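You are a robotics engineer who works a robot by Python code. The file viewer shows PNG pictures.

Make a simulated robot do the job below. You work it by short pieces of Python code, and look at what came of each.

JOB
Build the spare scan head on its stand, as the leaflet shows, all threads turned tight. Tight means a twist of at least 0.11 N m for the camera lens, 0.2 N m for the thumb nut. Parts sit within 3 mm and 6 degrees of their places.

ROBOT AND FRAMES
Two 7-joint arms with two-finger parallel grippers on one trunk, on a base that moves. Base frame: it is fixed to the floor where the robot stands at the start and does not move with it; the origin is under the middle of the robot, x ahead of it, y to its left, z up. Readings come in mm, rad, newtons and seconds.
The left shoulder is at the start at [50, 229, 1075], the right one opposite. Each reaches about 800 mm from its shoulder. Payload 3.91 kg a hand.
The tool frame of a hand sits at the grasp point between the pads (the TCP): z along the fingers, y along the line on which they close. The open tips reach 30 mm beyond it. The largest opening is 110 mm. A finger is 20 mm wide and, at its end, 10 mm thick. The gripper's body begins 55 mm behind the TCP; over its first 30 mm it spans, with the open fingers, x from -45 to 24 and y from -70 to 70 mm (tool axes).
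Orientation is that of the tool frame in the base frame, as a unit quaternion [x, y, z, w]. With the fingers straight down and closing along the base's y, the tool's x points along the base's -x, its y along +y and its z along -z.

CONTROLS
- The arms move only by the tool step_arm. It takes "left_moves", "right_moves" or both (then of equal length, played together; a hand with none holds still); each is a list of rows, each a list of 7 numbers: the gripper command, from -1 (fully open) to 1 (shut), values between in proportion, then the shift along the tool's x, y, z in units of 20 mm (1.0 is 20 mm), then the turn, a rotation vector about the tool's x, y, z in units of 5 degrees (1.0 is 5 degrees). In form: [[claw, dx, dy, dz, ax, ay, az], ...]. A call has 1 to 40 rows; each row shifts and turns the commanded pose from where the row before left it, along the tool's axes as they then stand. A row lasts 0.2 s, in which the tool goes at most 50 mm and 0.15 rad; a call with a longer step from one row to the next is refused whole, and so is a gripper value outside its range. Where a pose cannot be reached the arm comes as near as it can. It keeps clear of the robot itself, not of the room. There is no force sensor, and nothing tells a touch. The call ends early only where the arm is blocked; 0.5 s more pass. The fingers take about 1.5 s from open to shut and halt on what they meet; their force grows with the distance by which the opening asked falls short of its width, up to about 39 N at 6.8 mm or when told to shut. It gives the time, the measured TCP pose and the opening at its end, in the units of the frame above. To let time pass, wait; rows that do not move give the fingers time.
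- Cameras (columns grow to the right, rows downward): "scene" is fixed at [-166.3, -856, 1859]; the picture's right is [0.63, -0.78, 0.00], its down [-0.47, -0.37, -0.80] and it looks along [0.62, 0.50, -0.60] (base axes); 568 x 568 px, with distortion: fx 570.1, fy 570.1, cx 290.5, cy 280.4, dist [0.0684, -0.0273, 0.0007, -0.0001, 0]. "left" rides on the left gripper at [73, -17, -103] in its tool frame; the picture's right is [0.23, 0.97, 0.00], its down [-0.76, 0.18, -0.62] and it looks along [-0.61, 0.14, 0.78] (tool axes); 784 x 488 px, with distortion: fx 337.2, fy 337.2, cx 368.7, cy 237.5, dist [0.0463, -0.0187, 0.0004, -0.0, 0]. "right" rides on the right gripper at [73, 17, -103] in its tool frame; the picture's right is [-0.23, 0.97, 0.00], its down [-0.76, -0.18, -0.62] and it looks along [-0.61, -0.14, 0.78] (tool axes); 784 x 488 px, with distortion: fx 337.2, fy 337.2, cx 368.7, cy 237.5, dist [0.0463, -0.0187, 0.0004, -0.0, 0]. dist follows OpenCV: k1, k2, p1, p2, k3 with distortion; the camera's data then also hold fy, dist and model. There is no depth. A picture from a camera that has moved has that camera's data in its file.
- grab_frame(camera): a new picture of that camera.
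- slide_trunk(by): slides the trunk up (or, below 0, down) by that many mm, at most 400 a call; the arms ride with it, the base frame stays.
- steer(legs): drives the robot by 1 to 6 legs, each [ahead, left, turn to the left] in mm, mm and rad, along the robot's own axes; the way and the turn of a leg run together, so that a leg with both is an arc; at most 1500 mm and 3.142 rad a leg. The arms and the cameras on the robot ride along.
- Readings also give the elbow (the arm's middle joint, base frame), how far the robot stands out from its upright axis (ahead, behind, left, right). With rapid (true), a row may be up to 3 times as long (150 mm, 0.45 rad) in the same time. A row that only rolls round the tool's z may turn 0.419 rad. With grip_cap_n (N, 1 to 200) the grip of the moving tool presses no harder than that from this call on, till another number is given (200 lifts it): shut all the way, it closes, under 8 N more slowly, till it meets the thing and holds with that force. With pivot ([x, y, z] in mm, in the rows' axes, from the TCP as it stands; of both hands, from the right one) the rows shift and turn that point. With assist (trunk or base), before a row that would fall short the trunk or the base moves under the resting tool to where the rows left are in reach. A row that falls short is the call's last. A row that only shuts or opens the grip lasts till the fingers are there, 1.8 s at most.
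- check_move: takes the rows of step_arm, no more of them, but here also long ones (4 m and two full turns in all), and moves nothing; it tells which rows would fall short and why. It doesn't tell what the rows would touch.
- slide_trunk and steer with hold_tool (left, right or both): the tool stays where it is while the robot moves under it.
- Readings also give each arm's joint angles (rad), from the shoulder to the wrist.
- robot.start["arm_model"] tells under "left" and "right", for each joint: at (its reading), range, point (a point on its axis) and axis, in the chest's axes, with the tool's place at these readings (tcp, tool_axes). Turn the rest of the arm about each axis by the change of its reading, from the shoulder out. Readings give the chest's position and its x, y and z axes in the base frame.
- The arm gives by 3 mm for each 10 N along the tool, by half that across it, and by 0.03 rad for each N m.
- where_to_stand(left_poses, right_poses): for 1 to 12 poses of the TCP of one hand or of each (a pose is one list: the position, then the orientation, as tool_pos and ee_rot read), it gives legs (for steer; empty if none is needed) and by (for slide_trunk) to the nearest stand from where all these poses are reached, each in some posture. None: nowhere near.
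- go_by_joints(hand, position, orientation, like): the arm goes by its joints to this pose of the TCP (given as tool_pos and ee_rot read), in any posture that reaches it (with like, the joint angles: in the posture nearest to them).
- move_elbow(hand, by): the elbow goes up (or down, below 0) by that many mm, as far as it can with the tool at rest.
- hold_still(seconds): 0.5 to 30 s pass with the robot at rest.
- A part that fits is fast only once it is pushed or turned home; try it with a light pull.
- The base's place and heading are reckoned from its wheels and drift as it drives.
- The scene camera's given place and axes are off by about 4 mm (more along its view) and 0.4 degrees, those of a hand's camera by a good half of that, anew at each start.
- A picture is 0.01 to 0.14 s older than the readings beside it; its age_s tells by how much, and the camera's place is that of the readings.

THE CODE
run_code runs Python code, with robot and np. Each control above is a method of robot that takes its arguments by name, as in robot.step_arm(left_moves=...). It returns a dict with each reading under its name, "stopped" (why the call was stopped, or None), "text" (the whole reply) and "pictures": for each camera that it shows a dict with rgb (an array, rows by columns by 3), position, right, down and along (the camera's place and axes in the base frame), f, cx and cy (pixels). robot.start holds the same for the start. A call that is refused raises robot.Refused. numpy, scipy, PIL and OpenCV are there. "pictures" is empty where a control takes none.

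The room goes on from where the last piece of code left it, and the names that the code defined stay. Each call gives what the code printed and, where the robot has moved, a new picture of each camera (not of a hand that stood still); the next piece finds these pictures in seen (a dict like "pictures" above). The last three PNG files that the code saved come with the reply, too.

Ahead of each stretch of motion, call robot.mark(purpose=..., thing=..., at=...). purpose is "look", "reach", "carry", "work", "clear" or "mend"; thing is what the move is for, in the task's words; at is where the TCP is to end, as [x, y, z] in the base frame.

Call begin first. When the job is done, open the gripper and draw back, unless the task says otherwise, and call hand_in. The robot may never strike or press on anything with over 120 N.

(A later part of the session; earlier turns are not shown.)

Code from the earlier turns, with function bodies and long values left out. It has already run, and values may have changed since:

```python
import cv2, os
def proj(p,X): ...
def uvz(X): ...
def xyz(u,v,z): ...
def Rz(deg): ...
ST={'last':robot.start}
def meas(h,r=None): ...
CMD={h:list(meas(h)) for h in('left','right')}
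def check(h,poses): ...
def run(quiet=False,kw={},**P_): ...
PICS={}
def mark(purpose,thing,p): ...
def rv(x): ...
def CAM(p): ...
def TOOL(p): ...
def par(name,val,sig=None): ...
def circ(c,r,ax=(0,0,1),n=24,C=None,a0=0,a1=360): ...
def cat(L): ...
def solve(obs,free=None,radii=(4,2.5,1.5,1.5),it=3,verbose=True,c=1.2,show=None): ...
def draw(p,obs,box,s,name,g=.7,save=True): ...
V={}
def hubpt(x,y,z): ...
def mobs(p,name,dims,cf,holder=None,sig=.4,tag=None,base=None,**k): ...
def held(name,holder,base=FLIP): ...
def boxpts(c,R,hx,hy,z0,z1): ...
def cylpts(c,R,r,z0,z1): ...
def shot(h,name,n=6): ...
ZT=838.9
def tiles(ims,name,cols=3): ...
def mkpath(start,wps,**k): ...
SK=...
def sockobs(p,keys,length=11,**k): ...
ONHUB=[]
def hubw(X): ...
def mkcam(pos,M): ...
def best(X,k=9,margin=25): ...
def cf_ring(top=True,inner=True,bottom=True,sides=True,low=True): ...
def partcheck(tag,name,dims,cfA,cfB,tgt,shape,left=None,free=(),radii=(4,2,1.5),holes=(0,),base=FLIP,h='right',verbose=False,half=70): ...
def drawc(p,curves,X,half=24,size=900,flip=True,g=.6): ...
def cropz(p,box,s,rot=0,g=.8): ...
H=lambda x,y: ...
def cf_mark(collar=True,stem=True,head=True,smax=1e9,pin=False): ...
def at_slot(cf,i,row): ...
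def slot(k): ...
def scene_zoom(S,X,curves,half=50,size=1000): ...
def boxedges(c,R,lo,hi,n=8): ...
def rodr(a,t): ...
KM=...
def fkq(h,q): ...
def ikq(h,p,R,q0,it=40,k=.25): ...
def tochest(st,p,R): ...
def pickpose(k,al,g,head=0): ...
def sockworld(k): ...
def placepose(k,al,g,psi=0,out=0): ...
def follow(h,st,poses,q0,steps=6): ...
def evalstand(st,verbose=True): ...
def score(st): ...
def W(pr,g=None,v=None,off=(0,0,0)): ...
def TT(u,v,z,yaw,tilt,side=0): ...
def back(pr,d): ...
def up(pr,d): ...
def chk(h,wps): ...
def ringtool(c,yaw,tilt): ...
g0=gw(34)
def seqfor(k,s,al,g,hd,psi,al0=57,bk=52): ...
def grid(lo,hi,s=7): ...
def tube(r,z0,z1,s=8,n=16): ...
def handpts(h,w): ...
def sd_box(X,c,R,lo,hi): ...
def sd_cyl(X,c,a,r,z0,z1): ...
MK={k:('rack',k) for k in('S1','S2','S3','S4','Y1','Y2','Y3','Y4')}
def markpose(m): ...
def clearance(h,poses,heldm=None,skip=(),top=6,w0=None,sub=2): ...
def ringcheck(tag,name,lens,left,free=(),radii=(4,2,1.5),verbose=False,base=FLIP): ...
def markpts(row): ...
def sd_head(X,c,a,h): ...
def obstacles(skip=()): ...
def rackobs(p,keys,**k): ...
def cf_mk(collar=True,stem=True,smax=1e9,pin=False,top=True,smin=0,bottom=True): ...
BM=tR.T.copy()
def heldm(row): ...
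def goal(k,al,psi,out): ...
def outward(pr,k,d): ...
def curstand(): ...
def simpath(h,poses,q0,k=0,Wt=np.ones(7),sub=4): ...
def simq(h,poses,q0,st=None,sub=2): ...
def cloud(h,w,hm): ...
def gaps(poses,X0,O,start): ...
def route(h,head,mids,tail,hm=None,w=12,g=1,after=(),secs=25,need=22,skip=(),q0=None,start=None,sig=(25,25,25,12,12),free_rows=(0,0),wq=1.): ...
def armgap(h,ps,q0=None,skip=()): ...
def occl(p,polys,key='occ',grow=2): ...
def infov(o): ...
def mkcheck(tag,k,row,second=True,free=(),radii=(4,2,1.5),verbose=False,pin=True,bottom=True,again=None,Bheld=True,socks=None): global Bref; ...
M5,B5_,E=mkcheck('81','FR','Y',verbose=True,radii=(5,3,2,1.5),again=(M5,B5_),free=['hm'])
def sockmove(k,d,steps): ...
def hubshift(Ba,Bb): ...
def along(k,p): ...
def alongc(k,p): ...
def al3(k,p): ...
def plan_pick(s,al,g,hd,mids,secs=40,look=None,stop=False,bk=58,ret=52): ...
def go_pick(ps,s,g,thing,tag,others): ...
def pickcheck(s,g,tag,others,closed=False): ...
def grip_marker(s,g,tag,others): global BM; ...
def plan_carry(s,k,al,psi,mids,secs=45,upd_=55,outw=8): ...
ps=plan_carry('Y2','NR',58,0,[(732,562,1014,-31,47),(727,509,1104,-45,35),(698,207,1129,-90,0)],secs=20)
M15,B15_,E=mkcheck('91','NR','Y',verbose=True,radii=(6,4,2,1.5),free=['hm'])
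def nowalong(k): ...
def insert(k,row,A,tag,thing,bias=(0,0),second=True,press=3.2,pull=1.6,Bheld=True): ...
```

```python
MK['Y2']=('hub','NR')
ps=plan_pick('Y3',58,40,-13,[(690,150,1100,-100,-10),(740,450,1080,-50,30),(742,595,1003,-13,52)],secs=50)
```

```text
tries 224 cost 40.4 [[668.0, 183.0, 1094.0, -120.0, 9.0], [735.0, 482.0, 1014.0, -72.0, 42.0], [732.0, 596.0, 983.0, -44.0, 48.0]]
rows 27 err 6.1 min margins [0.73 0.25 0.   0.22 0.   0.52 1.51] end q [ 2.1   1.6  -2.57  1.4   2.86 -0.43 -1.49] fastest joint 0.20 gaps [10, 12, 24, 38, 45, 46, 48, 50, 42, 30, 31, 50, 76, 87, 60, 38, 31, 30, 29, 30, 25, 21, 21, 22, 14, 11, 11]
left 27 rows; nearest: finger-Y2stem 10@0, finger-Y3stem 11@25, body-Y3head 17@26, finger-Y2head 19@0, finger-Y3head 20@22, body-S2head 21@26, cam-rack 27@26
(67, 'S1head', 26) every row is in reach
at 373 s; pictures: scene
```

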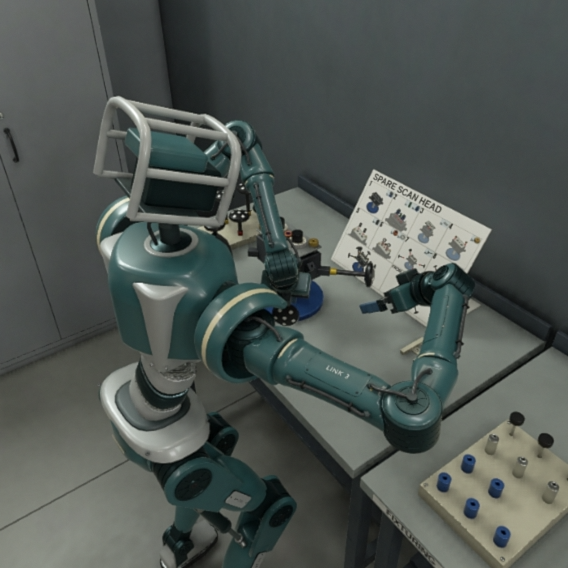

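```python
Q,Er,El=simq('left',ps,ST['last']['left_joint angles'])
for i in range(0,len(ps),2): print(i,Q[i],round(Er[i],1),El[i].round())
def family(h,q,n=14,step=.15):
    out=[]
    for sgn in(1,-1):
        x=np.array(q,float);p,R=fkq(h,x)[:2];prev=None;L=[]
        for i in range(n):
            c,Rc,P,A=fkq(h,x);J=np.vstack([np.cross(A,c-P).T/300,A.T]);v=np.linalg.svd(J)[2][-1]
            v=v*(np.sign(v@prev) if prev is not None else sgn*np.sign(v[0]));prev=v;x=x+v*step
            for _ in range(3):
                c,Rc,P,A=fkq(h,x);e=np.r_[(p-c)/300,cv2.Rodrigues(R@Rc.T)[0].ravel()];J=np.vstack([np.cross(A,c-P).T/300,A.T]);x=x+np.linalg.pinv(J)@e
            L.append(x.copy())
        out=out+L if sgn==-1 else L[::-1]+[np.array(q)]
    return out
st=curstand()
for x in family('left',Q[-1],n=12,step=.25)[::2]: print(x,(Rz(st[3])@fkq('left',x)[2][3]+st[:3]).round())
```

```text
0 [ 2.17 -0.15 -1.95  2.04  1.75 -1.44 -0.38] 0.0 [ 673.  185. 1331.]
2 [ 2.23 -0.05 -1.83  2.08  1.86 -1.49 -0.41] 0.0 [ 664.  215. 1350.]
4 [ 2.21  0.35 -1.8   2.24  1.92 -1.42 -0.52] 0.0 [ 653.  336. 1339.]
6 [ 2.19  0.75 -1.78  2.29  2.05 -1.43 -0.73] 0.0 [ 605.  443. 1300.]
8 [ 2.15  1.13 -1.81  2.27  2.1  -1.48 -0.93] 0.0 [ 531.  515. 1243.]
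10 [ 2.1   1.43 -1.87  2.17  2.07 -1.49 -1.08] 0.0 [ 460.  544. 1192.]
12 [ 2.05  1.6  -1.91  1.96  2.1  -1.47 -1.24] 0.0 [ 414.  548. 1164.]
14 [ 2.01  1.65 -1.97  1.68  2.21 -1.45 -1.38] 0.0 [ 400.  547. 1155.]
16 [ 1.99  1.69 -2.01  1.48  2.29 -1.38 -1.43] 0.0 [ 388.  546. 1149.]
18 [ 1.98  1.73 -2.05  1.36  2.34 -1.26 -1.41] 0.0 [ 375.  544. 1143.]
20 [ 1.97  1.78 -2.11  1.38  2.39 -1.02 -1.33] 0.3 [ 361.  542. 1136.]
22 [ 1.96  1.81 -2.19  1.48  2.43 -0.7  -1.22] 0.0 [ 351.  539. 1131.]
24 [ 2.04  1.7  -2.41  1.45  2.64 -0.48 -1.31] 0.0 [ 384.  545. 1139.]
26 [ 2.1   1.6  -2.57  1.4   2.86 -0.43 -1.49] 6.1 [ 411.  548. 1151.]
[ 3.33  2.53 -2.43  1.4   1.16 -1.34 -0.96] [468. 429. 926.]
[ 3.14  2.33 -2.61  1.4   1.43 -1.1  -0.89] [422. 470. 959.]
[ 2.96  2.11 -2.77  1.4   1.72 -0.85 -0.89] [ 395.  506. 1011.]
[ 2.81  1.91 -2.89  1.4   2.05 -0.64 -0.99] [ 389.  531. 1066.]
[ 2.66  1.74 -2.95  1.4   2.42 -0.5  -1.19] [ 396.  543. 1112.]
[ 2.44  1.64 -2.86  1.4   2.73 -0.44 -1.4 ] [ 407.  547. 1141.]
[ 2.1   1.6  -2.57  1.4   2.86 -0.43 -1.49] [ 411.  548. 1151.]
[ 1.74  1.59 -2.22  1.4   2.91 -0.43 -1.52] [ 413.  548. 1154.]
[ 1.38  1.59 -1.87  1.4   2.93 -0.43 -1.53] [ 414.  548. 1156.]
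[ 1.02  1.59 -1.52  1.4   2.95 -0.42 -1.55] [ 415.  548. 1157.]
[ 0.67  1.59 -1.17  1.4   2.97 -0.42 -1.56] [ 416.  548. 1159.]
[ 0.31  1.59 -0.83  1.4   3.   -0.42 -1.58] [ 417.  548. 1161.]
[-0.05  1.6  -0.49  1.4   3.05 -0.42 -1.62] [ 419.  548. 1165.]
at 373 s; pictures: none, as the robot has not moved
```

```python
p0,Q0=CMD['left'];q0=ST['last']['left_joint angles'];lo,hi=KM['left']['rng'].T
for al,g,hd in((58,40,-13),(50,44,-10),(50,44,-3),(45,48,0),(50,50,0),(54,56,0)):
    pk=pickpose('Y3',al,g,hd)
    ps=mkpath((p0,Q0,g0),[(p0-Q0[:,2]*52,Q0,g0,26),W(TT(690,183,1100,-105,0),g0),W(TT(745,480,1060,-50,32),g0),W(TT(750,595,1015,hd-5,al-8),g0),W(back(pk,58),g0,34),W(pk,g0,20)],blend=40)
    Q,Er,El=simq('left',ps+[W(up(pk,d),1) for d in(30,60,90)],q0)
    print(al,g,hd,Q[len(ps)-1],np.minimum(hi-Q,Q-lo).min(0),Er.max().round(1));clearance('left',ps[-6:],top=0,sub=1) if False else None
    O=obstacles();X=cloud('left',34,None)@pk[1].T+pk[0];print('   ',sorted([(round(f(X).min()),k) for k,f in O.items()])[:4])
```

```text
58 40 -13 [ 2.1   1.6  -2.57  1.4   2.86 -0.43 -1.49] [0.54 0.25 0.   0.28 0.   0.49 1.51] 7.3
    [(11, 'Y3stem'), (19, 'Y3head'), (21, 'S2head'), (28, 'rack')]
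50 44 -10 [ 2.2   1.61 -2.57  1.45  2.27 -0.46 -0.88] [0.69 0.25 0.   0.28 0.59 0.49 2.13] 0.4
    [(11, 'Y3stem'), (13, 'Y3head'), (23, 'S2head'), (26, 'S3head')]
50 44 -3 [ 2.24  1.65 -2.57  1.54  1.9  -0.4  -0.46] [0.66 0.25 0.   0.28 0.82 0.49 2.21] 0.4
    [(11, 'Y3stem'), (13, 'Y3head'), (14, 'S2head'), (23, 'S3head')]
45 48 0 [ 2.12  1.62 -2.42  1.56  1.69 -0.49 -0.2 ] [0.7  0.25 0.15 0.28 0.82 0.49 2.21] 0.4
    [(5, 'Y3head'), (10, 'Y3stem'), (21, 'S2head'), (21, 'S3head')]
50 50 0 [ 2.2   1.67 -2.5   1.58  1.71 -0.4  -0.25] [0.68 0.25 0.07 0.28 0.82 0.49 2.21] 0.4
    [(8, 'Y3head'), (11, 'Y3stem'), (17, 'S2head'), (22, 'S3head')]
54 56 0 [ 2.27  1.72 -2.55  1.6   1.71 -0.36 -0.3 ] [0.66 0.25 0.02 0.28 0.82 0.49 2.21] 0.4
    [(8, 'Y3head'), (11, 'Y3stem'), (17, 'S2head'), (22, 'S3head')]
at 373 s; pictures: none, as the robot has not moved
```

```python
ps=plan_pick('Y3',50,43,-9,[(690,183,1100,-105,0),(745,480,1060,-50,32),(755,595,1015,-14,44)],secs=35)
Qe=simq('left',ps,q0)[0][-1];pk=pickpose('Y3',50,43,-9)
def trycarry(pk,Qe,k,al,g,psi,mids):
    pre=placepose(k,al,g,psi,out=19);s0=W(pk,1)
    path=mkpath(s0,[W(up(pk,38),1,16)]+[W(TT(*m),1) for m in mids]+[W(up(outward(pre,k,8),50),1),W(pre,1),W(placepose(k,al,g,psi,out=-4),1)],blend=40)
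    Q,Er,El=simq('left',path,Qe);print(k,psi,len(path),'end',Q[-3],'margins',np.minimum(hi-Q,Q-lo).min(0),'err',Er.max().round(1),'fastest %.2f'%np.abs(np.diff(Q,axis=0)).max())
for psi in(15,30,45): trycarry(pk,Qe,'FL',50,43,psi,[(835,575,1040,0,40),(880,420,1080,25,0)])
for psi in(0,-25,-45): trycarry(pk,Qe,'NL',50,43,psi,[(820,575,1040,0,40),(740,430,1080,70,0)])
```

```text
tries 92 cost 28.5 [[680.0, 244.0, 1126.0, -117.0, 18.0], [746.0, 483.0, 1061.0, -61.0, 38.0], [745.0, 632.0, 990.0, -26.0, 37.0]]
rows 28 err 0.4 min margins [0.73 0.25 0.22 0.24 0.59 0.39 1.9 ] end q [ 1.97  1.6  -2.35  1.46  2.27 -0.44 -0.85] fastest joint 0.21 gaps [10, 11, 24, 40, 41, 41, 43, 47, 50, 45, 46, 54, 76, 99, 99, 99, 88, 73, 58, 41, 36, 34, 27, 18, 14, 13, 11, 11]
left 28 rows; nearest: finger-Y2stem 10@0, finger-Y3stem 11@26, finger-Y3head 12@25, body-S2head 17@27, finger-Y2head 19@0, finger-S3head 24@27, finger-rack 31@27
(72, 'S1head', 27) every row is in reach
FL 15 20 end [ 1.66  0.65 -1.86  0.71  2.45 -1.81  0.75] margins [0.86 0.91 0.23 0.68 0.41 0.18 2.18] err 0.4 fastest 0.33
FL 30 20 end [ 1.63  0.79 -1.8   0.87  2.55 -1.66  0.61] margins [0.86 0.91 0.23 0.83 0.32 0.32 2.18] err 0.4 fastest 0.34
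FL 45 21 end [ 1.56  0.89 -1.74  0.95  2.66 -1.55  0.41] margins [0.86 0.91 0.23 0.89 0.2  0.41 2.18] err 0.4 fastest 0.34
NL 0 28 end [ 2.09  1.99 -1.97  2.47  1.72 -1.12  2.81] margins [0.81 0.57 0.23 0.04 0.63 0.25 0.11] err 0.4 fastest 0.34
NL -25 30 end [ 2.03  1.87 -2.01  2.22  2.13 -1.18  2.75] margins [0.82 0.7  0.23 0.29 0.63 0.24 0.25] err 0.4 fastest 0.33
NL -45 31 end [ 1.96  1.76 -2.07  2.03  2.44 -1.25  2.7 ] margins [0.82 0.8  0.23 0.49 0.39 0.22 0.3 ] err 0.4 fastest 0.34
at 373 s; pictures: scene
```

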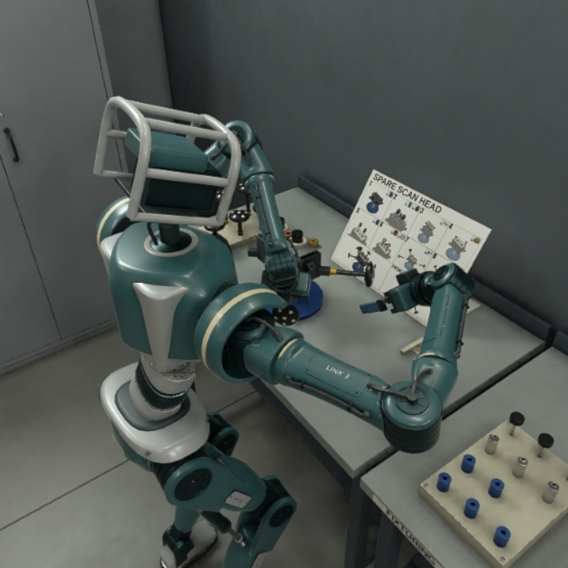

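```python
M17,E=go_pick(ps,'Y3',43,'long marker arm','93',['S3','S4','Y4'])
```

```text
left t 380.2 uvz [824.98 595.39 920.9 ] err [ 0.59 -1.69  0.16] rot err deg [0.12 0.11 0.06] w 33.8 q [1.876, 1.599, -2.258, 1.459, 2.281, -0.44, -0.86] elbow [ 412.89  547.81 1154.3 ] chest z 1164.3
d_M93 [ 0.73  1.51  0.01  0.02 -0.05  0.  ] +- [0.09 0.05 0.09 0.04 0.06 0.03]
M93/Y3 n41 0.39; M93/S3 n43 0.31; M93/S4 n42 0.34; M93/Y4 n7 0.11
grip point in tool [ 0.41 -0.35 23.28] axis [-0.76 -0.   -0.64] err [ 0.9   0.28 -0.11] [-0.02  0.12 -0.19]
at 380 s; pictures: scene, left, t.png
```

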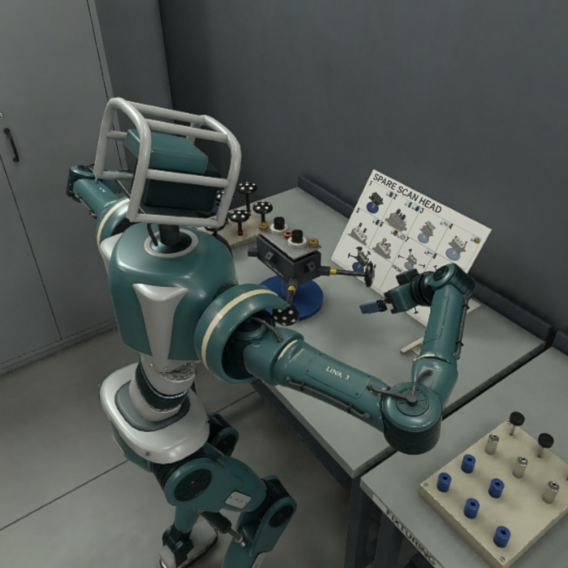

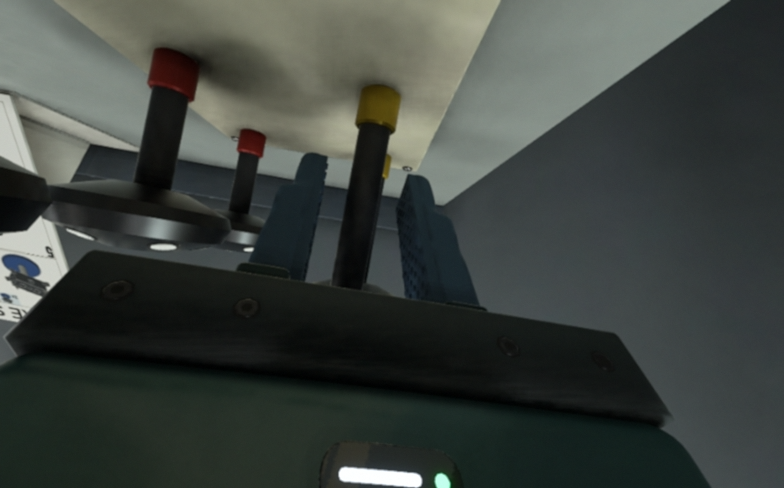

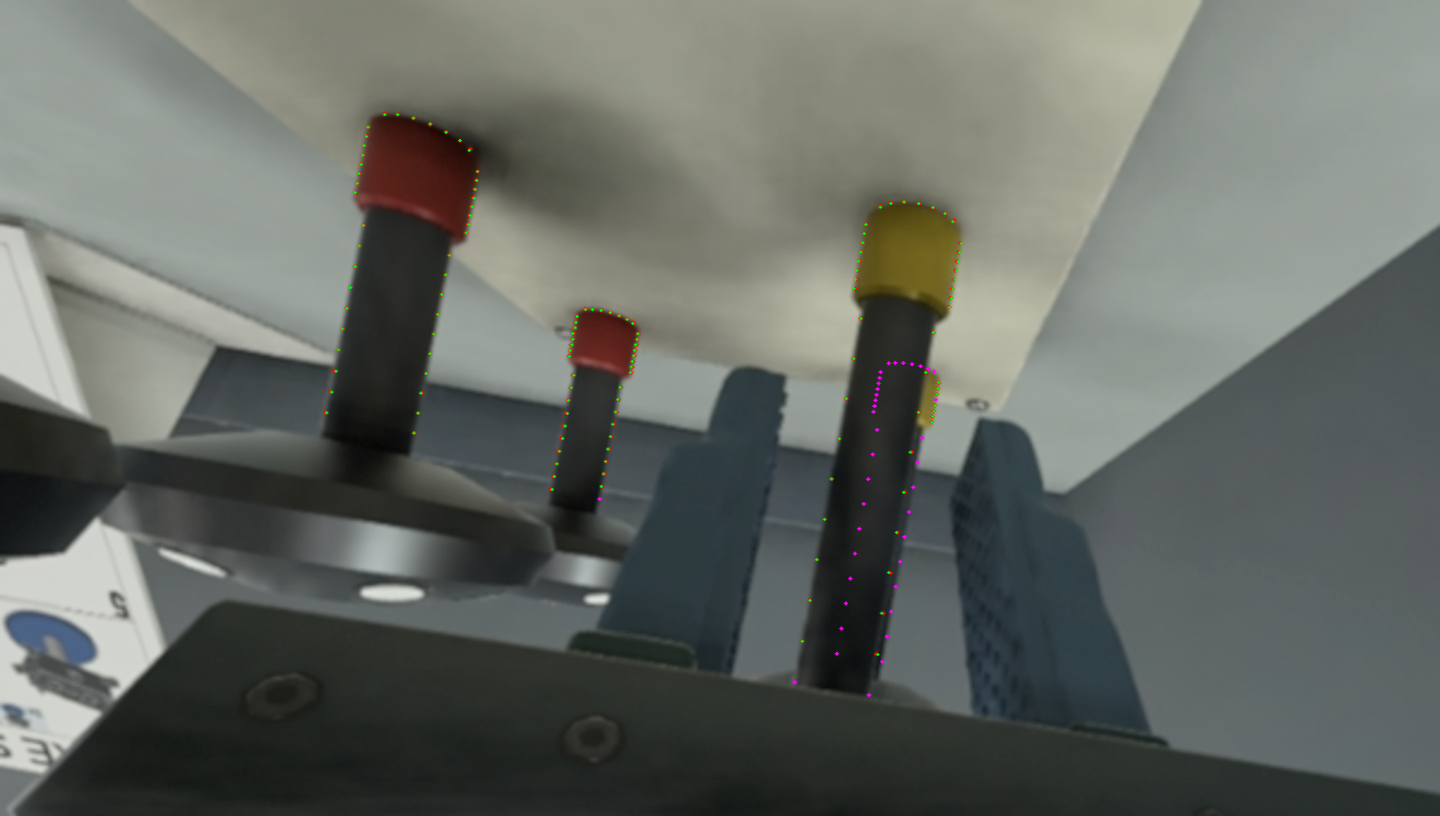

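```python
M18=grip_marker('Y3',43,'94',['S3','S4'])
ps=plan_carry('Y3','FL',50,28,[(828,585,1020,-5,45),(860,470,1060,15,12),(885,380,1060,25,-15)],secs=50)
```

```text
width 12.9 t 381.4
d_M94 [ 0.9   1.43 -0.27  0.06 -0.04  0.04] +- [0.1  0.05 0.08 0.05 0.06 0.03]
M94/Y3 n40 0.26; M94/S3 n43 0.30; M94/S4 n43 0.31
grip point in tool [ 0.23 -0.3  22.95] axis [-0.76  0.   -0.64] err [ 1.03  0.19 -0.45] [ 0.02  0.13 -0.15]
in hand [33.11 -0.3  50.67]
tries 156 cost 18.9 [[834.0, 619.0, 980.0, -1.0, 42.0], [894.0, 497.0, 1078.0, 8.0, 11.0], [928.0, 397.0, 1086.0, 20.0, -4.0]]
rows 20 err 0.3 min margins [0.91 0.93 0.32 0.44 0.35 0.22 2.17] end q [ 1.57  0.78 -1.78  0.86  2.51 -1.64  0.6 ] fastest joint 0.25 gaps [-11, -2, 15, 32, 31, 30, 25, 38, 58, 83, 99, 99, 89, 76, 64, 54, 41, 19, 9, 5]
left 20 rows; nearest: pin-rack -11@0, pin-sockFL 5@19, pin-table 12@0, body-S2head 18@0, pin-S3head 25@6, head-Y4head 25@0, pin-hub 30@19, finger-Y4head 30@5, finger-S3head 35@0
(76, 'S1head', 0) every row is in reach [[0.0, 0.0, 4.7], [0.0, 0.0, 18.1], [1.9, 3.5, 39.0], [10.0, 15.5, 55.7]]
at 381 s; pictures: scene, left, t.png
```

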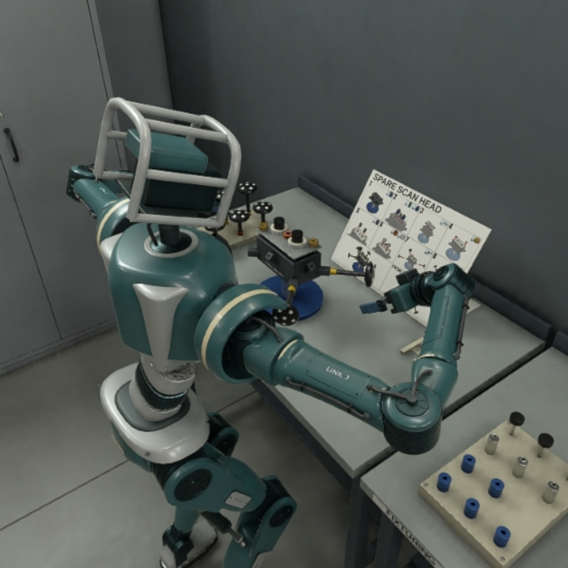

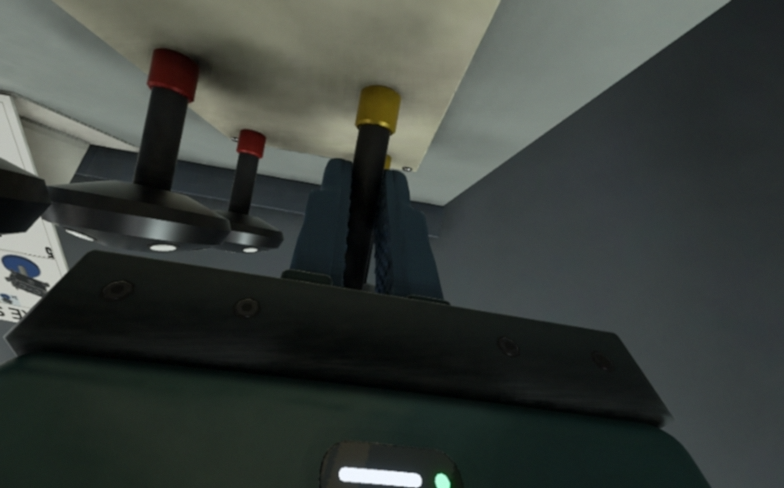

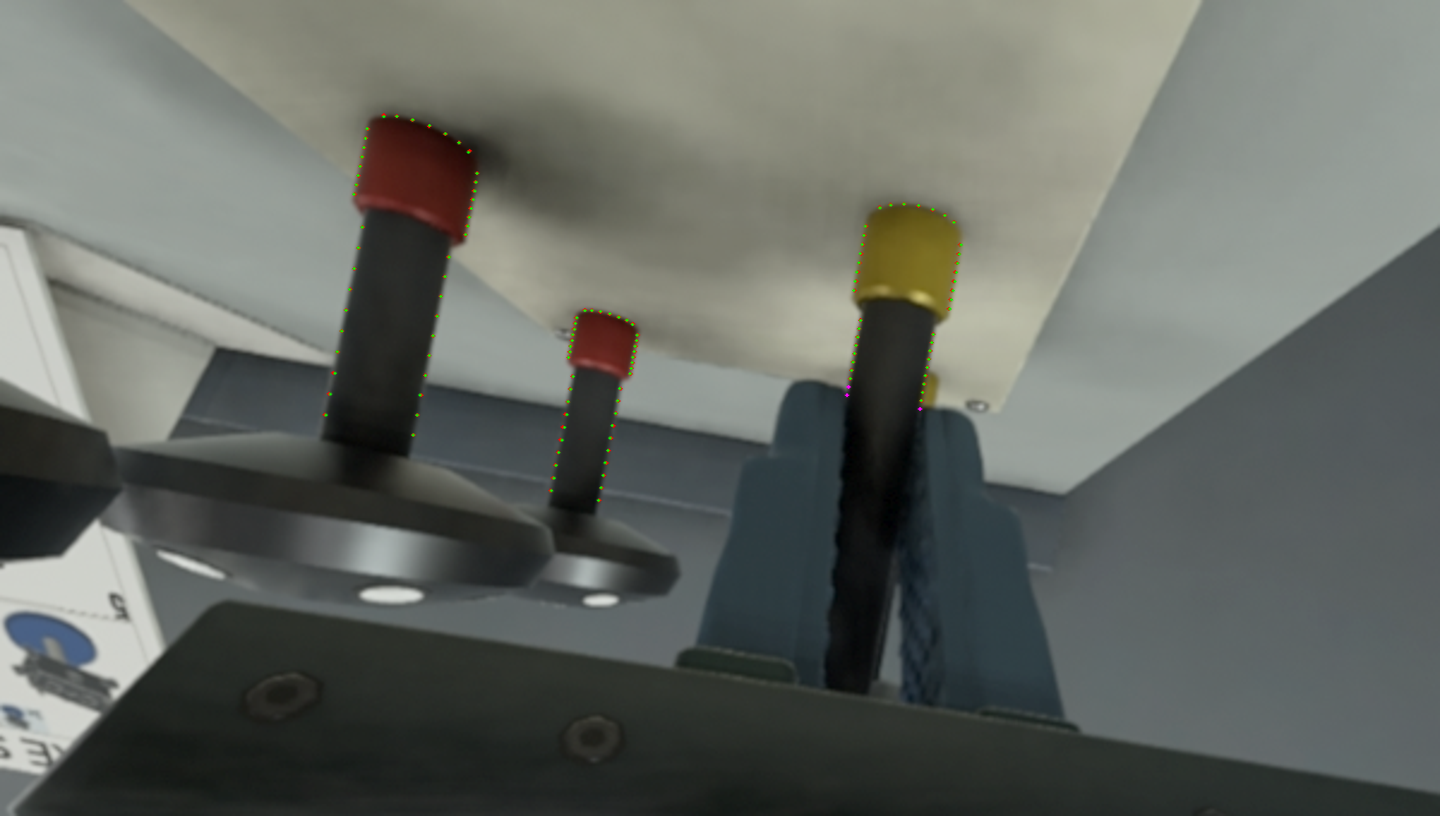

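```python
mark('carry','long marker arm',W(goal('FL',50,28,0))[0])
run(left=ps+[ps[-1]]*2)
M19,B19_,E=mkcheck('95','FL','Y',verbose=True,radii=(6,4,2,1.5),free=['hm']);print(al3('FL',M19))
```

```text
left t 385.9 uvz [899.79 327.43 985.1 ] err [-0.44 -0.07 -0.76] rot err deg [ 0.01 -0.13  0.28] w 12.9 q [1.499, 0.784, -1.658, 0.869, 2.424, -1.644, 0.62] elbow [ 638.07  454.53 1152.  ] chest z 1171.7
d_B95 [ 1.09  0.8  -1.24  0.09  0.17  0.14] +- [0.42 0.75 0.44 0.07 0.09 0.07]
d_M95 [-0.06 -0.06 -1.89  0.02 -0.06  0.05] +- [0.22 0.33 0.41 0.15 0.14 0.18]
hm [33.22 -0.28 50.66 -0.26  0.15  0.  ] +- [0.11 0.05 0.36 0.17 0.28 0.  ]
M95/sock n17 0.46; M95/sring n16 0.23; M95/held n58 0.64; B95/plate n14 0.15; B95/sock n77 0.70; B95/sring n16 0.10; B95/held n7 0.17
95 FL tip in socket [-0.42 -3.45  4.46] collar [-0.47 -3.4  18.44] tilt [-0.23  0.2 ] hm [33.22 -0.28 50.66 -0.26  0.15  0.  ] err in socket axes [-0.5  -3.22 -0.54] [ 0.07 -0.29 -0.01] w 12.9
(77.2, 77.56, np.float64(77.18))
at 386 s; pictures: scene, left, t.png
```

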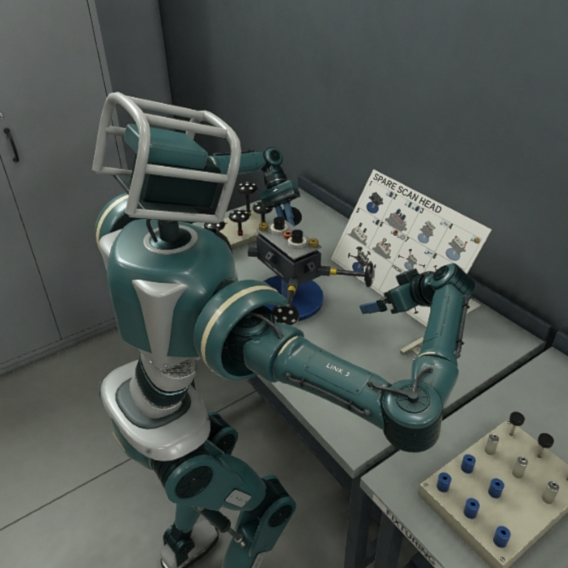

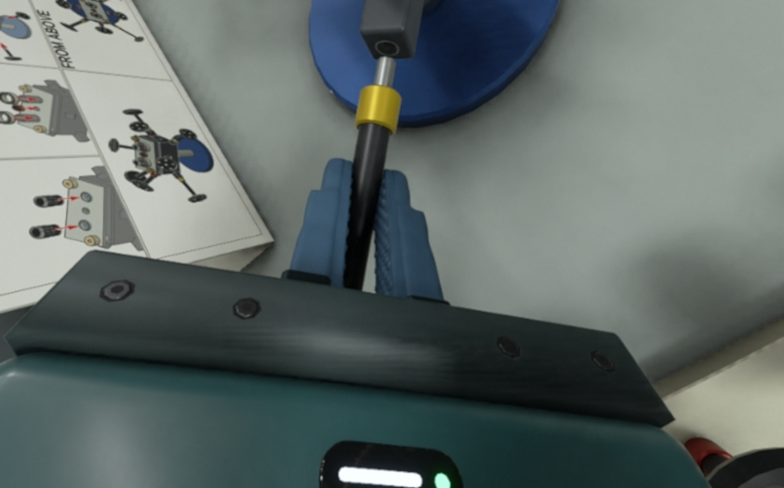

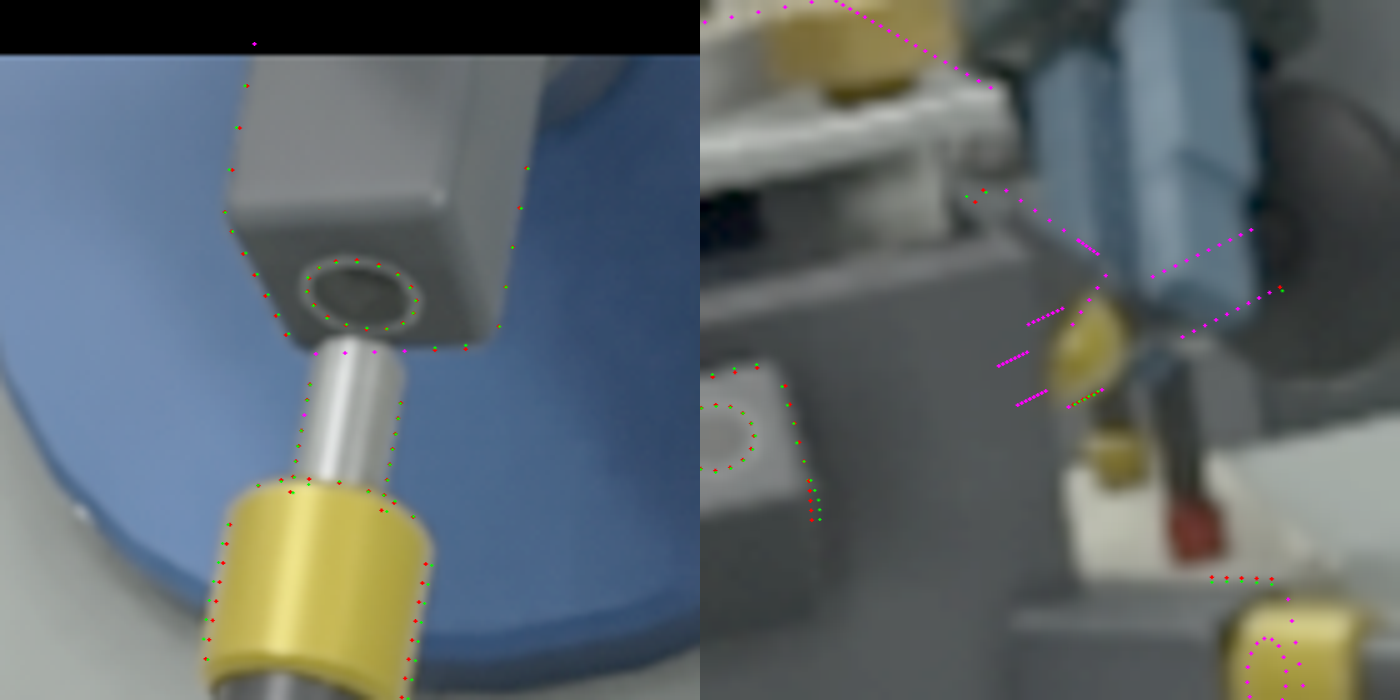

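```python
def cf_foot(Cl,C0,f):
    """hub frame; f: x, y, radius, z of bottom, z of top"""
    c=np.array([f[0],f[1],0]);D=np.hypot(C0[0]-f[0],C0[1]-f[1])
    if D<=f[2]*1.02: return circ(c+[0,0,f[4]],f[2]-.6,n=72)
    a=np.degrees(np.arccos(f[2]/D))
    L=[circ(c+[0,0,f[4]],f[2]-.6,n=56,C=C0,a0=a+12,a1=360-a-12)]
    if a>25: L+=[circ(c+[0,0,f[3]],f[2],n=20,C=C0,a0=-a+12,a1=a-12)]
    return cat(L)
def hubocc(p,extra=(),markers=True):
    P=[hubw(boxpts(np.zeros(3),np.eye(3),45,85,-70,19.6)),hubw(cylpts(np.zeros(3),np.eye(3),17,-180,-70))]+[hubw(x) for x in ONHUB]
    for k in SK: c,S=sockworld(k);P+=[boxpts(c,S,10.5,10.5,-32,0)]
    if markers:
        for m in MK:
            if MK[m] and MK[m][0]=='hub' and m in markers:
                c2,S2=sockworld(MK[m][1]);h2=V['L'+m[0]][0];P+=[cylpts(c2,S2,8.8,0,16),cylpts(c2,S2,6.8,16,h2),cylpts(c2,S2,33,h2-2,h2+14)]
    return occl(p,P+list(extra),key=None,grow=3)
def heldocc(A,hm,BMx,row):
    tp,tR=TOOL(A);c=tp+tR@hm[:3];R=tR@rv(hm[3:])@BMx;h=V['L'+row][0];return [cylpts(c,R,4.3,-14,0),cylpts(c,R,8.8,0,16),cylpts(c,R,6.8,16,h),cylpts(c,R,33,h-2,h+14)]
par('foot',[0,0,90,ZT-1027.4,ZT-1027.4+12],[1.5,1.5,3,1,4])
PF=[PICS[k] for k in('A74','A69','A71','B73','B63','A60','A66','B80','A58')][:8]
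E=[mobs(p,'hub',['foot'],cf_foot,tag='foot',occ=hubocc(p,markers=()),sig=.7) for p in PF]
solve(E,free=['foot'],radii=(8,5,3,2))
def footview(p,E):
    uv=proj(CAM(p),hubpt(0,0,-180))[0];r=int(110*337/max((hubpt(0,0,-180)-CAM(p)['position'])@CAM(p)['along'],150));x,y=int(uv[0]),int(uv[1])
    return draw(p,E,(x-r,y-r,x+r,y+r),400/(2*r),'',save=False)
tiles([footview(o.p,[o]) for o in E],'t.png',4)
```

```text
foot [  -0.5     0.76   98.87 -188.2  -172.76] +- [0.11 0.13 0.13 0.26 0.21]
A74/foot n24 0.70; A69/foot n9 0.98; A71/foot n4 1.49; B73/foot n35 0.28; B63/foot n35 0.28; A60/foot n7 0.92; A66/foot n8 0.39; B80/foot n66 0.19
at 386 s; pictures: t.png
```

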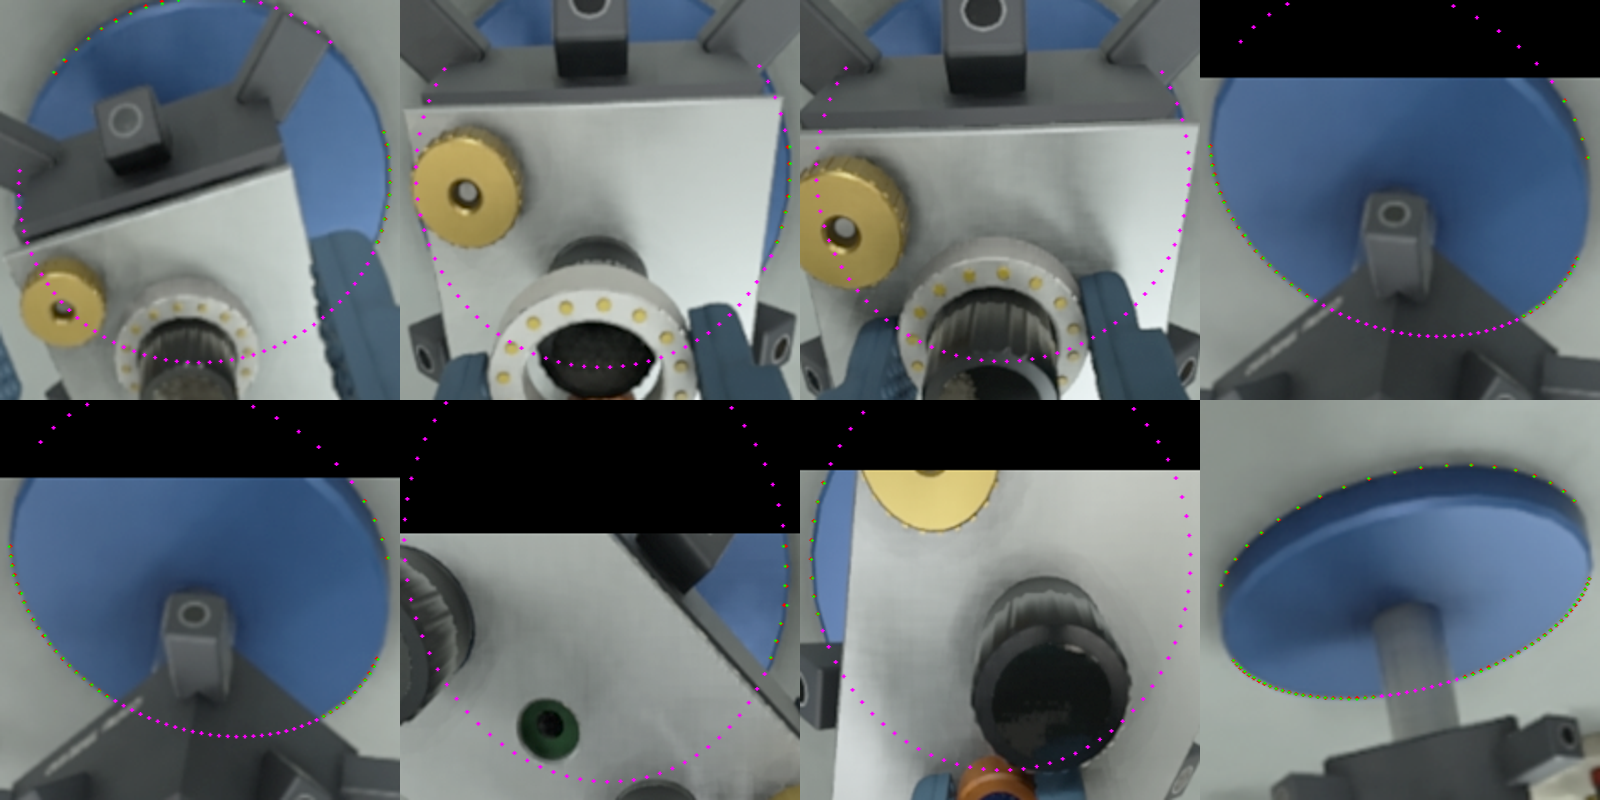

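```python
def stemocc(A):
    m=np.zeros((488,784),np.uint8);cv2.fillConvexPoly(m,np.array([(372,52),(404,56),(406,100),(402,170),(350,160),(355,88)]),1);return cv2.dilate(m,np.ones((5,5),np.uint8))
def ownfit(A,k,foot=True,done=(),ring=True):
    nm='d_'+A['name'];old=V[nm].copy();V[nm][:]=0;so=stemocc(A)
    E=sockobs(A,[k],length=16,occ=so)
    if foot: E+=[mobs(A,'hub',['foot'],cf_foot,tag='foot',occ=hubocc(A,markers=done)|so,sig=.7)]
    solve(E,free=[nm],radii=(6,4,2,1.5),verbose=False);S=sockworld(k)[1]
    print(A['name'],'foot' if foot else 'no foot','pose change in socket axes',S.T@(V[nm][:3]-old[:3]),V[nm],[(o.tag,int(o.ok.sum()),round(float(np.std(o.res([V[x] for x in o.all]))*o.sig),2)) for o in E]);new=V[nm].copy();im=draw(A,E,(220,0,600,160),4,'',save=False);V[nm][:]=old;return new,im
ims=[]
for A,k in((M5,'FR'),(M15,'NR'),(M19,'FL')):
    ownfit(A,k,False);ims.append(ownfit(A,k,True)[1])
tiles(ims,'t.png',1);print(M19['est'],M15['est'],M5['est'])
```

```text
M81 no foot pose change in socket axes [-0.54  2.5   0.31] [ 0.32  0.4   2.45 -0.01  0.06 -0.02] [('sock', 16, 0.44)]
M81 foot pose change in socket axes [-0.06  1.98  0.39] [ 0.7   0.69  1.93 -0.01  0.35  0.28] [('sock', 16, 0.54), ('foot', 14, 0.73)]
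M91 no foot pose change in socket axes [-0.1   0.5   0.24] [ 0.36 -1.01 -0.22 -0.04 -0.02 -0.11] [('sock', 15, 0.64), ('sring', 12, 0.17)]
M91 foot pose change in socket axes [0.09 0.81 0.4 ] [ 0.39 -1.25  0.08  0.04  0.02  0.04] [('sock', 15, 0.65), ('sring', 12, 0.18), ('foot', 16, 0.59)]
M95 no foot pose change in socket axes [0.17 0.37 0.21] [-0.03  0.21 -1.52  0.02 -0.05  0.06] [('sock', 14, 0.42), ('sring', 10, 0.18)]
M95 foot pose change in socket axes [0.11 1.07 0.55] [ 0.25  0.41 -0.82  0.21 -0.04 -0.1 ] [('sock', 14, 0.54), ('sring', 11, 0.22), ('foot', 24, 0.37)]
[[899.79 327.43 985.1 ]
 [900.51 326.71 984.44]
 [900.36 326.39 984.09]
 [900.23 327.51 985.86]] [[679.34   8.5  989.6 ]
 [679.6    8.73 991.08]
 [678.54  10.08 991.43]
 [679.11   8.33 990.52]] [[898.45  17.66 994.  ]
 [898.36  17.84 993.07]
 [898.44  18.38 995.13]
 [898.47  18.67 994.25]]
at 386 s; pictures: t.png
```

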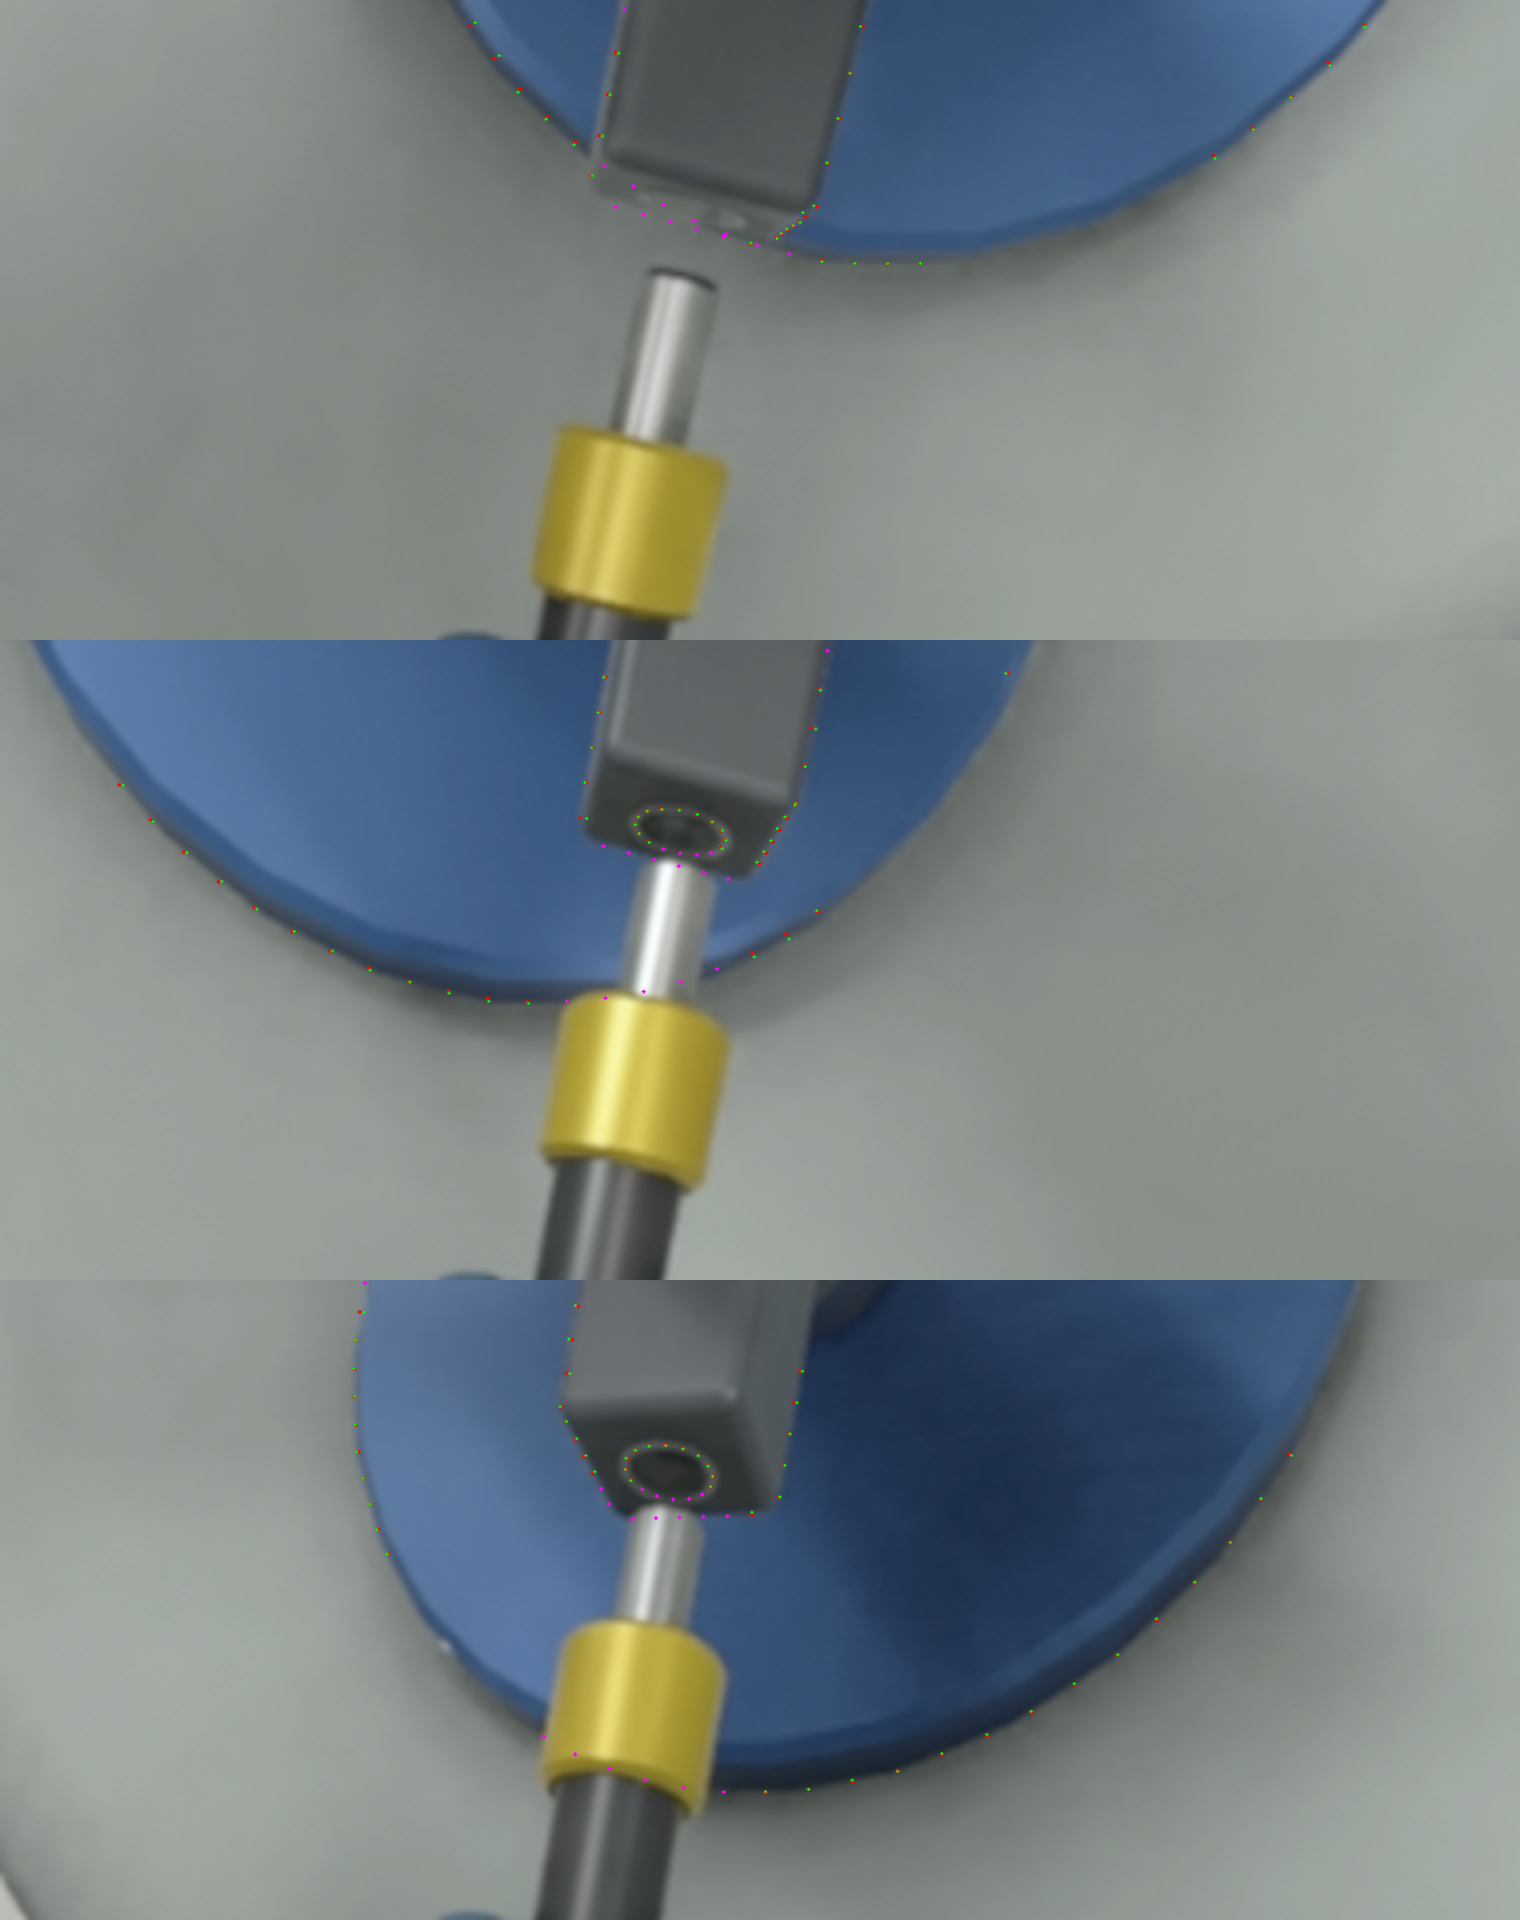

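```python
sockmove('FL',(.3,1.6),[.6,1.2,1.2,1.2])
M20,B20_,E=mkcheck('96','FL','Y',verbose=True,radii=(5,3,2,1.5),Bheld=False);print(al3('FL',M20),M20['est'],ST['last']['chest position'])
ownfit(M20,'FL',True);
```

```text
d_B96 [ 1.31  0.08 -1.26  0.11  0.17  0.08] +- [0.42 0.75 0.46 0.08 0.09 0.07]
d_M96 [ 0.13  1.27 -0.88  0.01 -0.04  0.12] +- [0.23 0.45 0.58 0.15 0.14 0.18]
M96/sock n18 0.43; M96/sring n12 0.33; M96/held n57 0.62; B96/plate n14 0.14; B96/sock n77 0.71; B96/sring n16 0.14
96 FL tip in socket [-0.2   0.1   4.56] collar [-0.26  0.13 18.54] tilt [-0.25  0.14] hm [33.22 -0.28 50.66 -0.26  0.15  0.  ] err in socket axes [-0.59 -1.34  0.78] [ 0.01 -0.28 -0.03] w 12.9
(76.26, 76.36, np.float64(76.14)) [[899.58 326.34 986.7 ]
 [900.33 325.44 986.98]
 [899.99 325.55 987.33]
 [899.18 326.86 987.46]] [365.2, -96.0, 1171.7]
M96 foot pose change in socket axes [-0.41  0.05 -0.12] [ 0.34  0.91 -0.83  0.2  -0.05 -0.09] [('sock', 14, 0.48), ('sring', 7, 0.31), ('foot', 25, 0.41)]
at 387 s; pictures: scene, t.png
```

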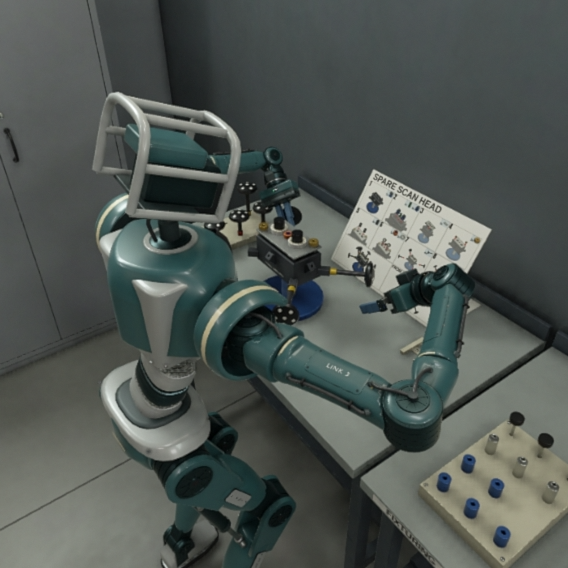

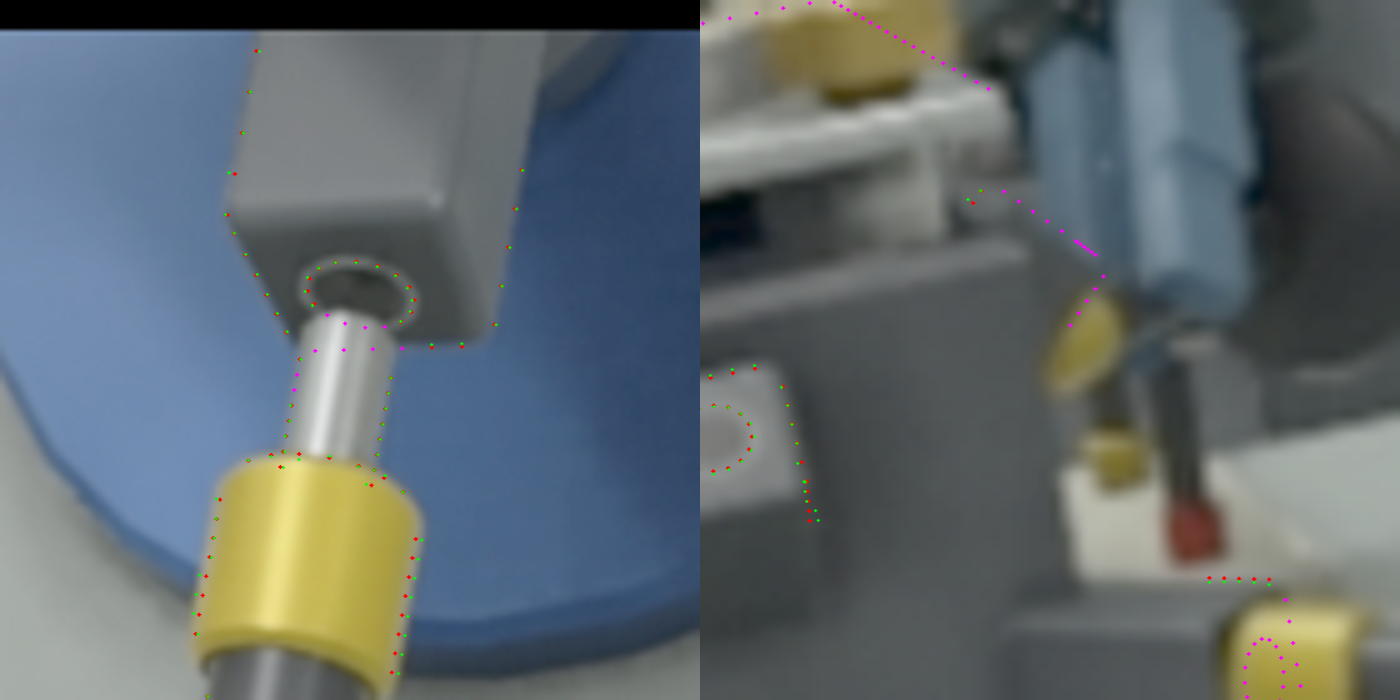

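```python
M21,B21_,E=insert('FL','Y',M20,'97','long marker arm',bias=(.15,.25),Bheld=False)
```

```text
entry: travel 7.99, short by -0.03
home: travel 18.16 (expected 17.86), pressing by 2.90
pull: came out 0.00, pulling by 1.60
97q FL tip in socket [  0.2    1.01 -13.33] collar [0.13 1.   0.65] tilt [-0.29 -0.02] hm [33.22 -0.28 50.66 -0.26  0.15  0.  ] err in socket axes [-0.61 -0.78 -0.51] [-0.07 -0.13 -0.07] w 12.9
at 390 s; pictures: scene, left, t.png, t2.png
```

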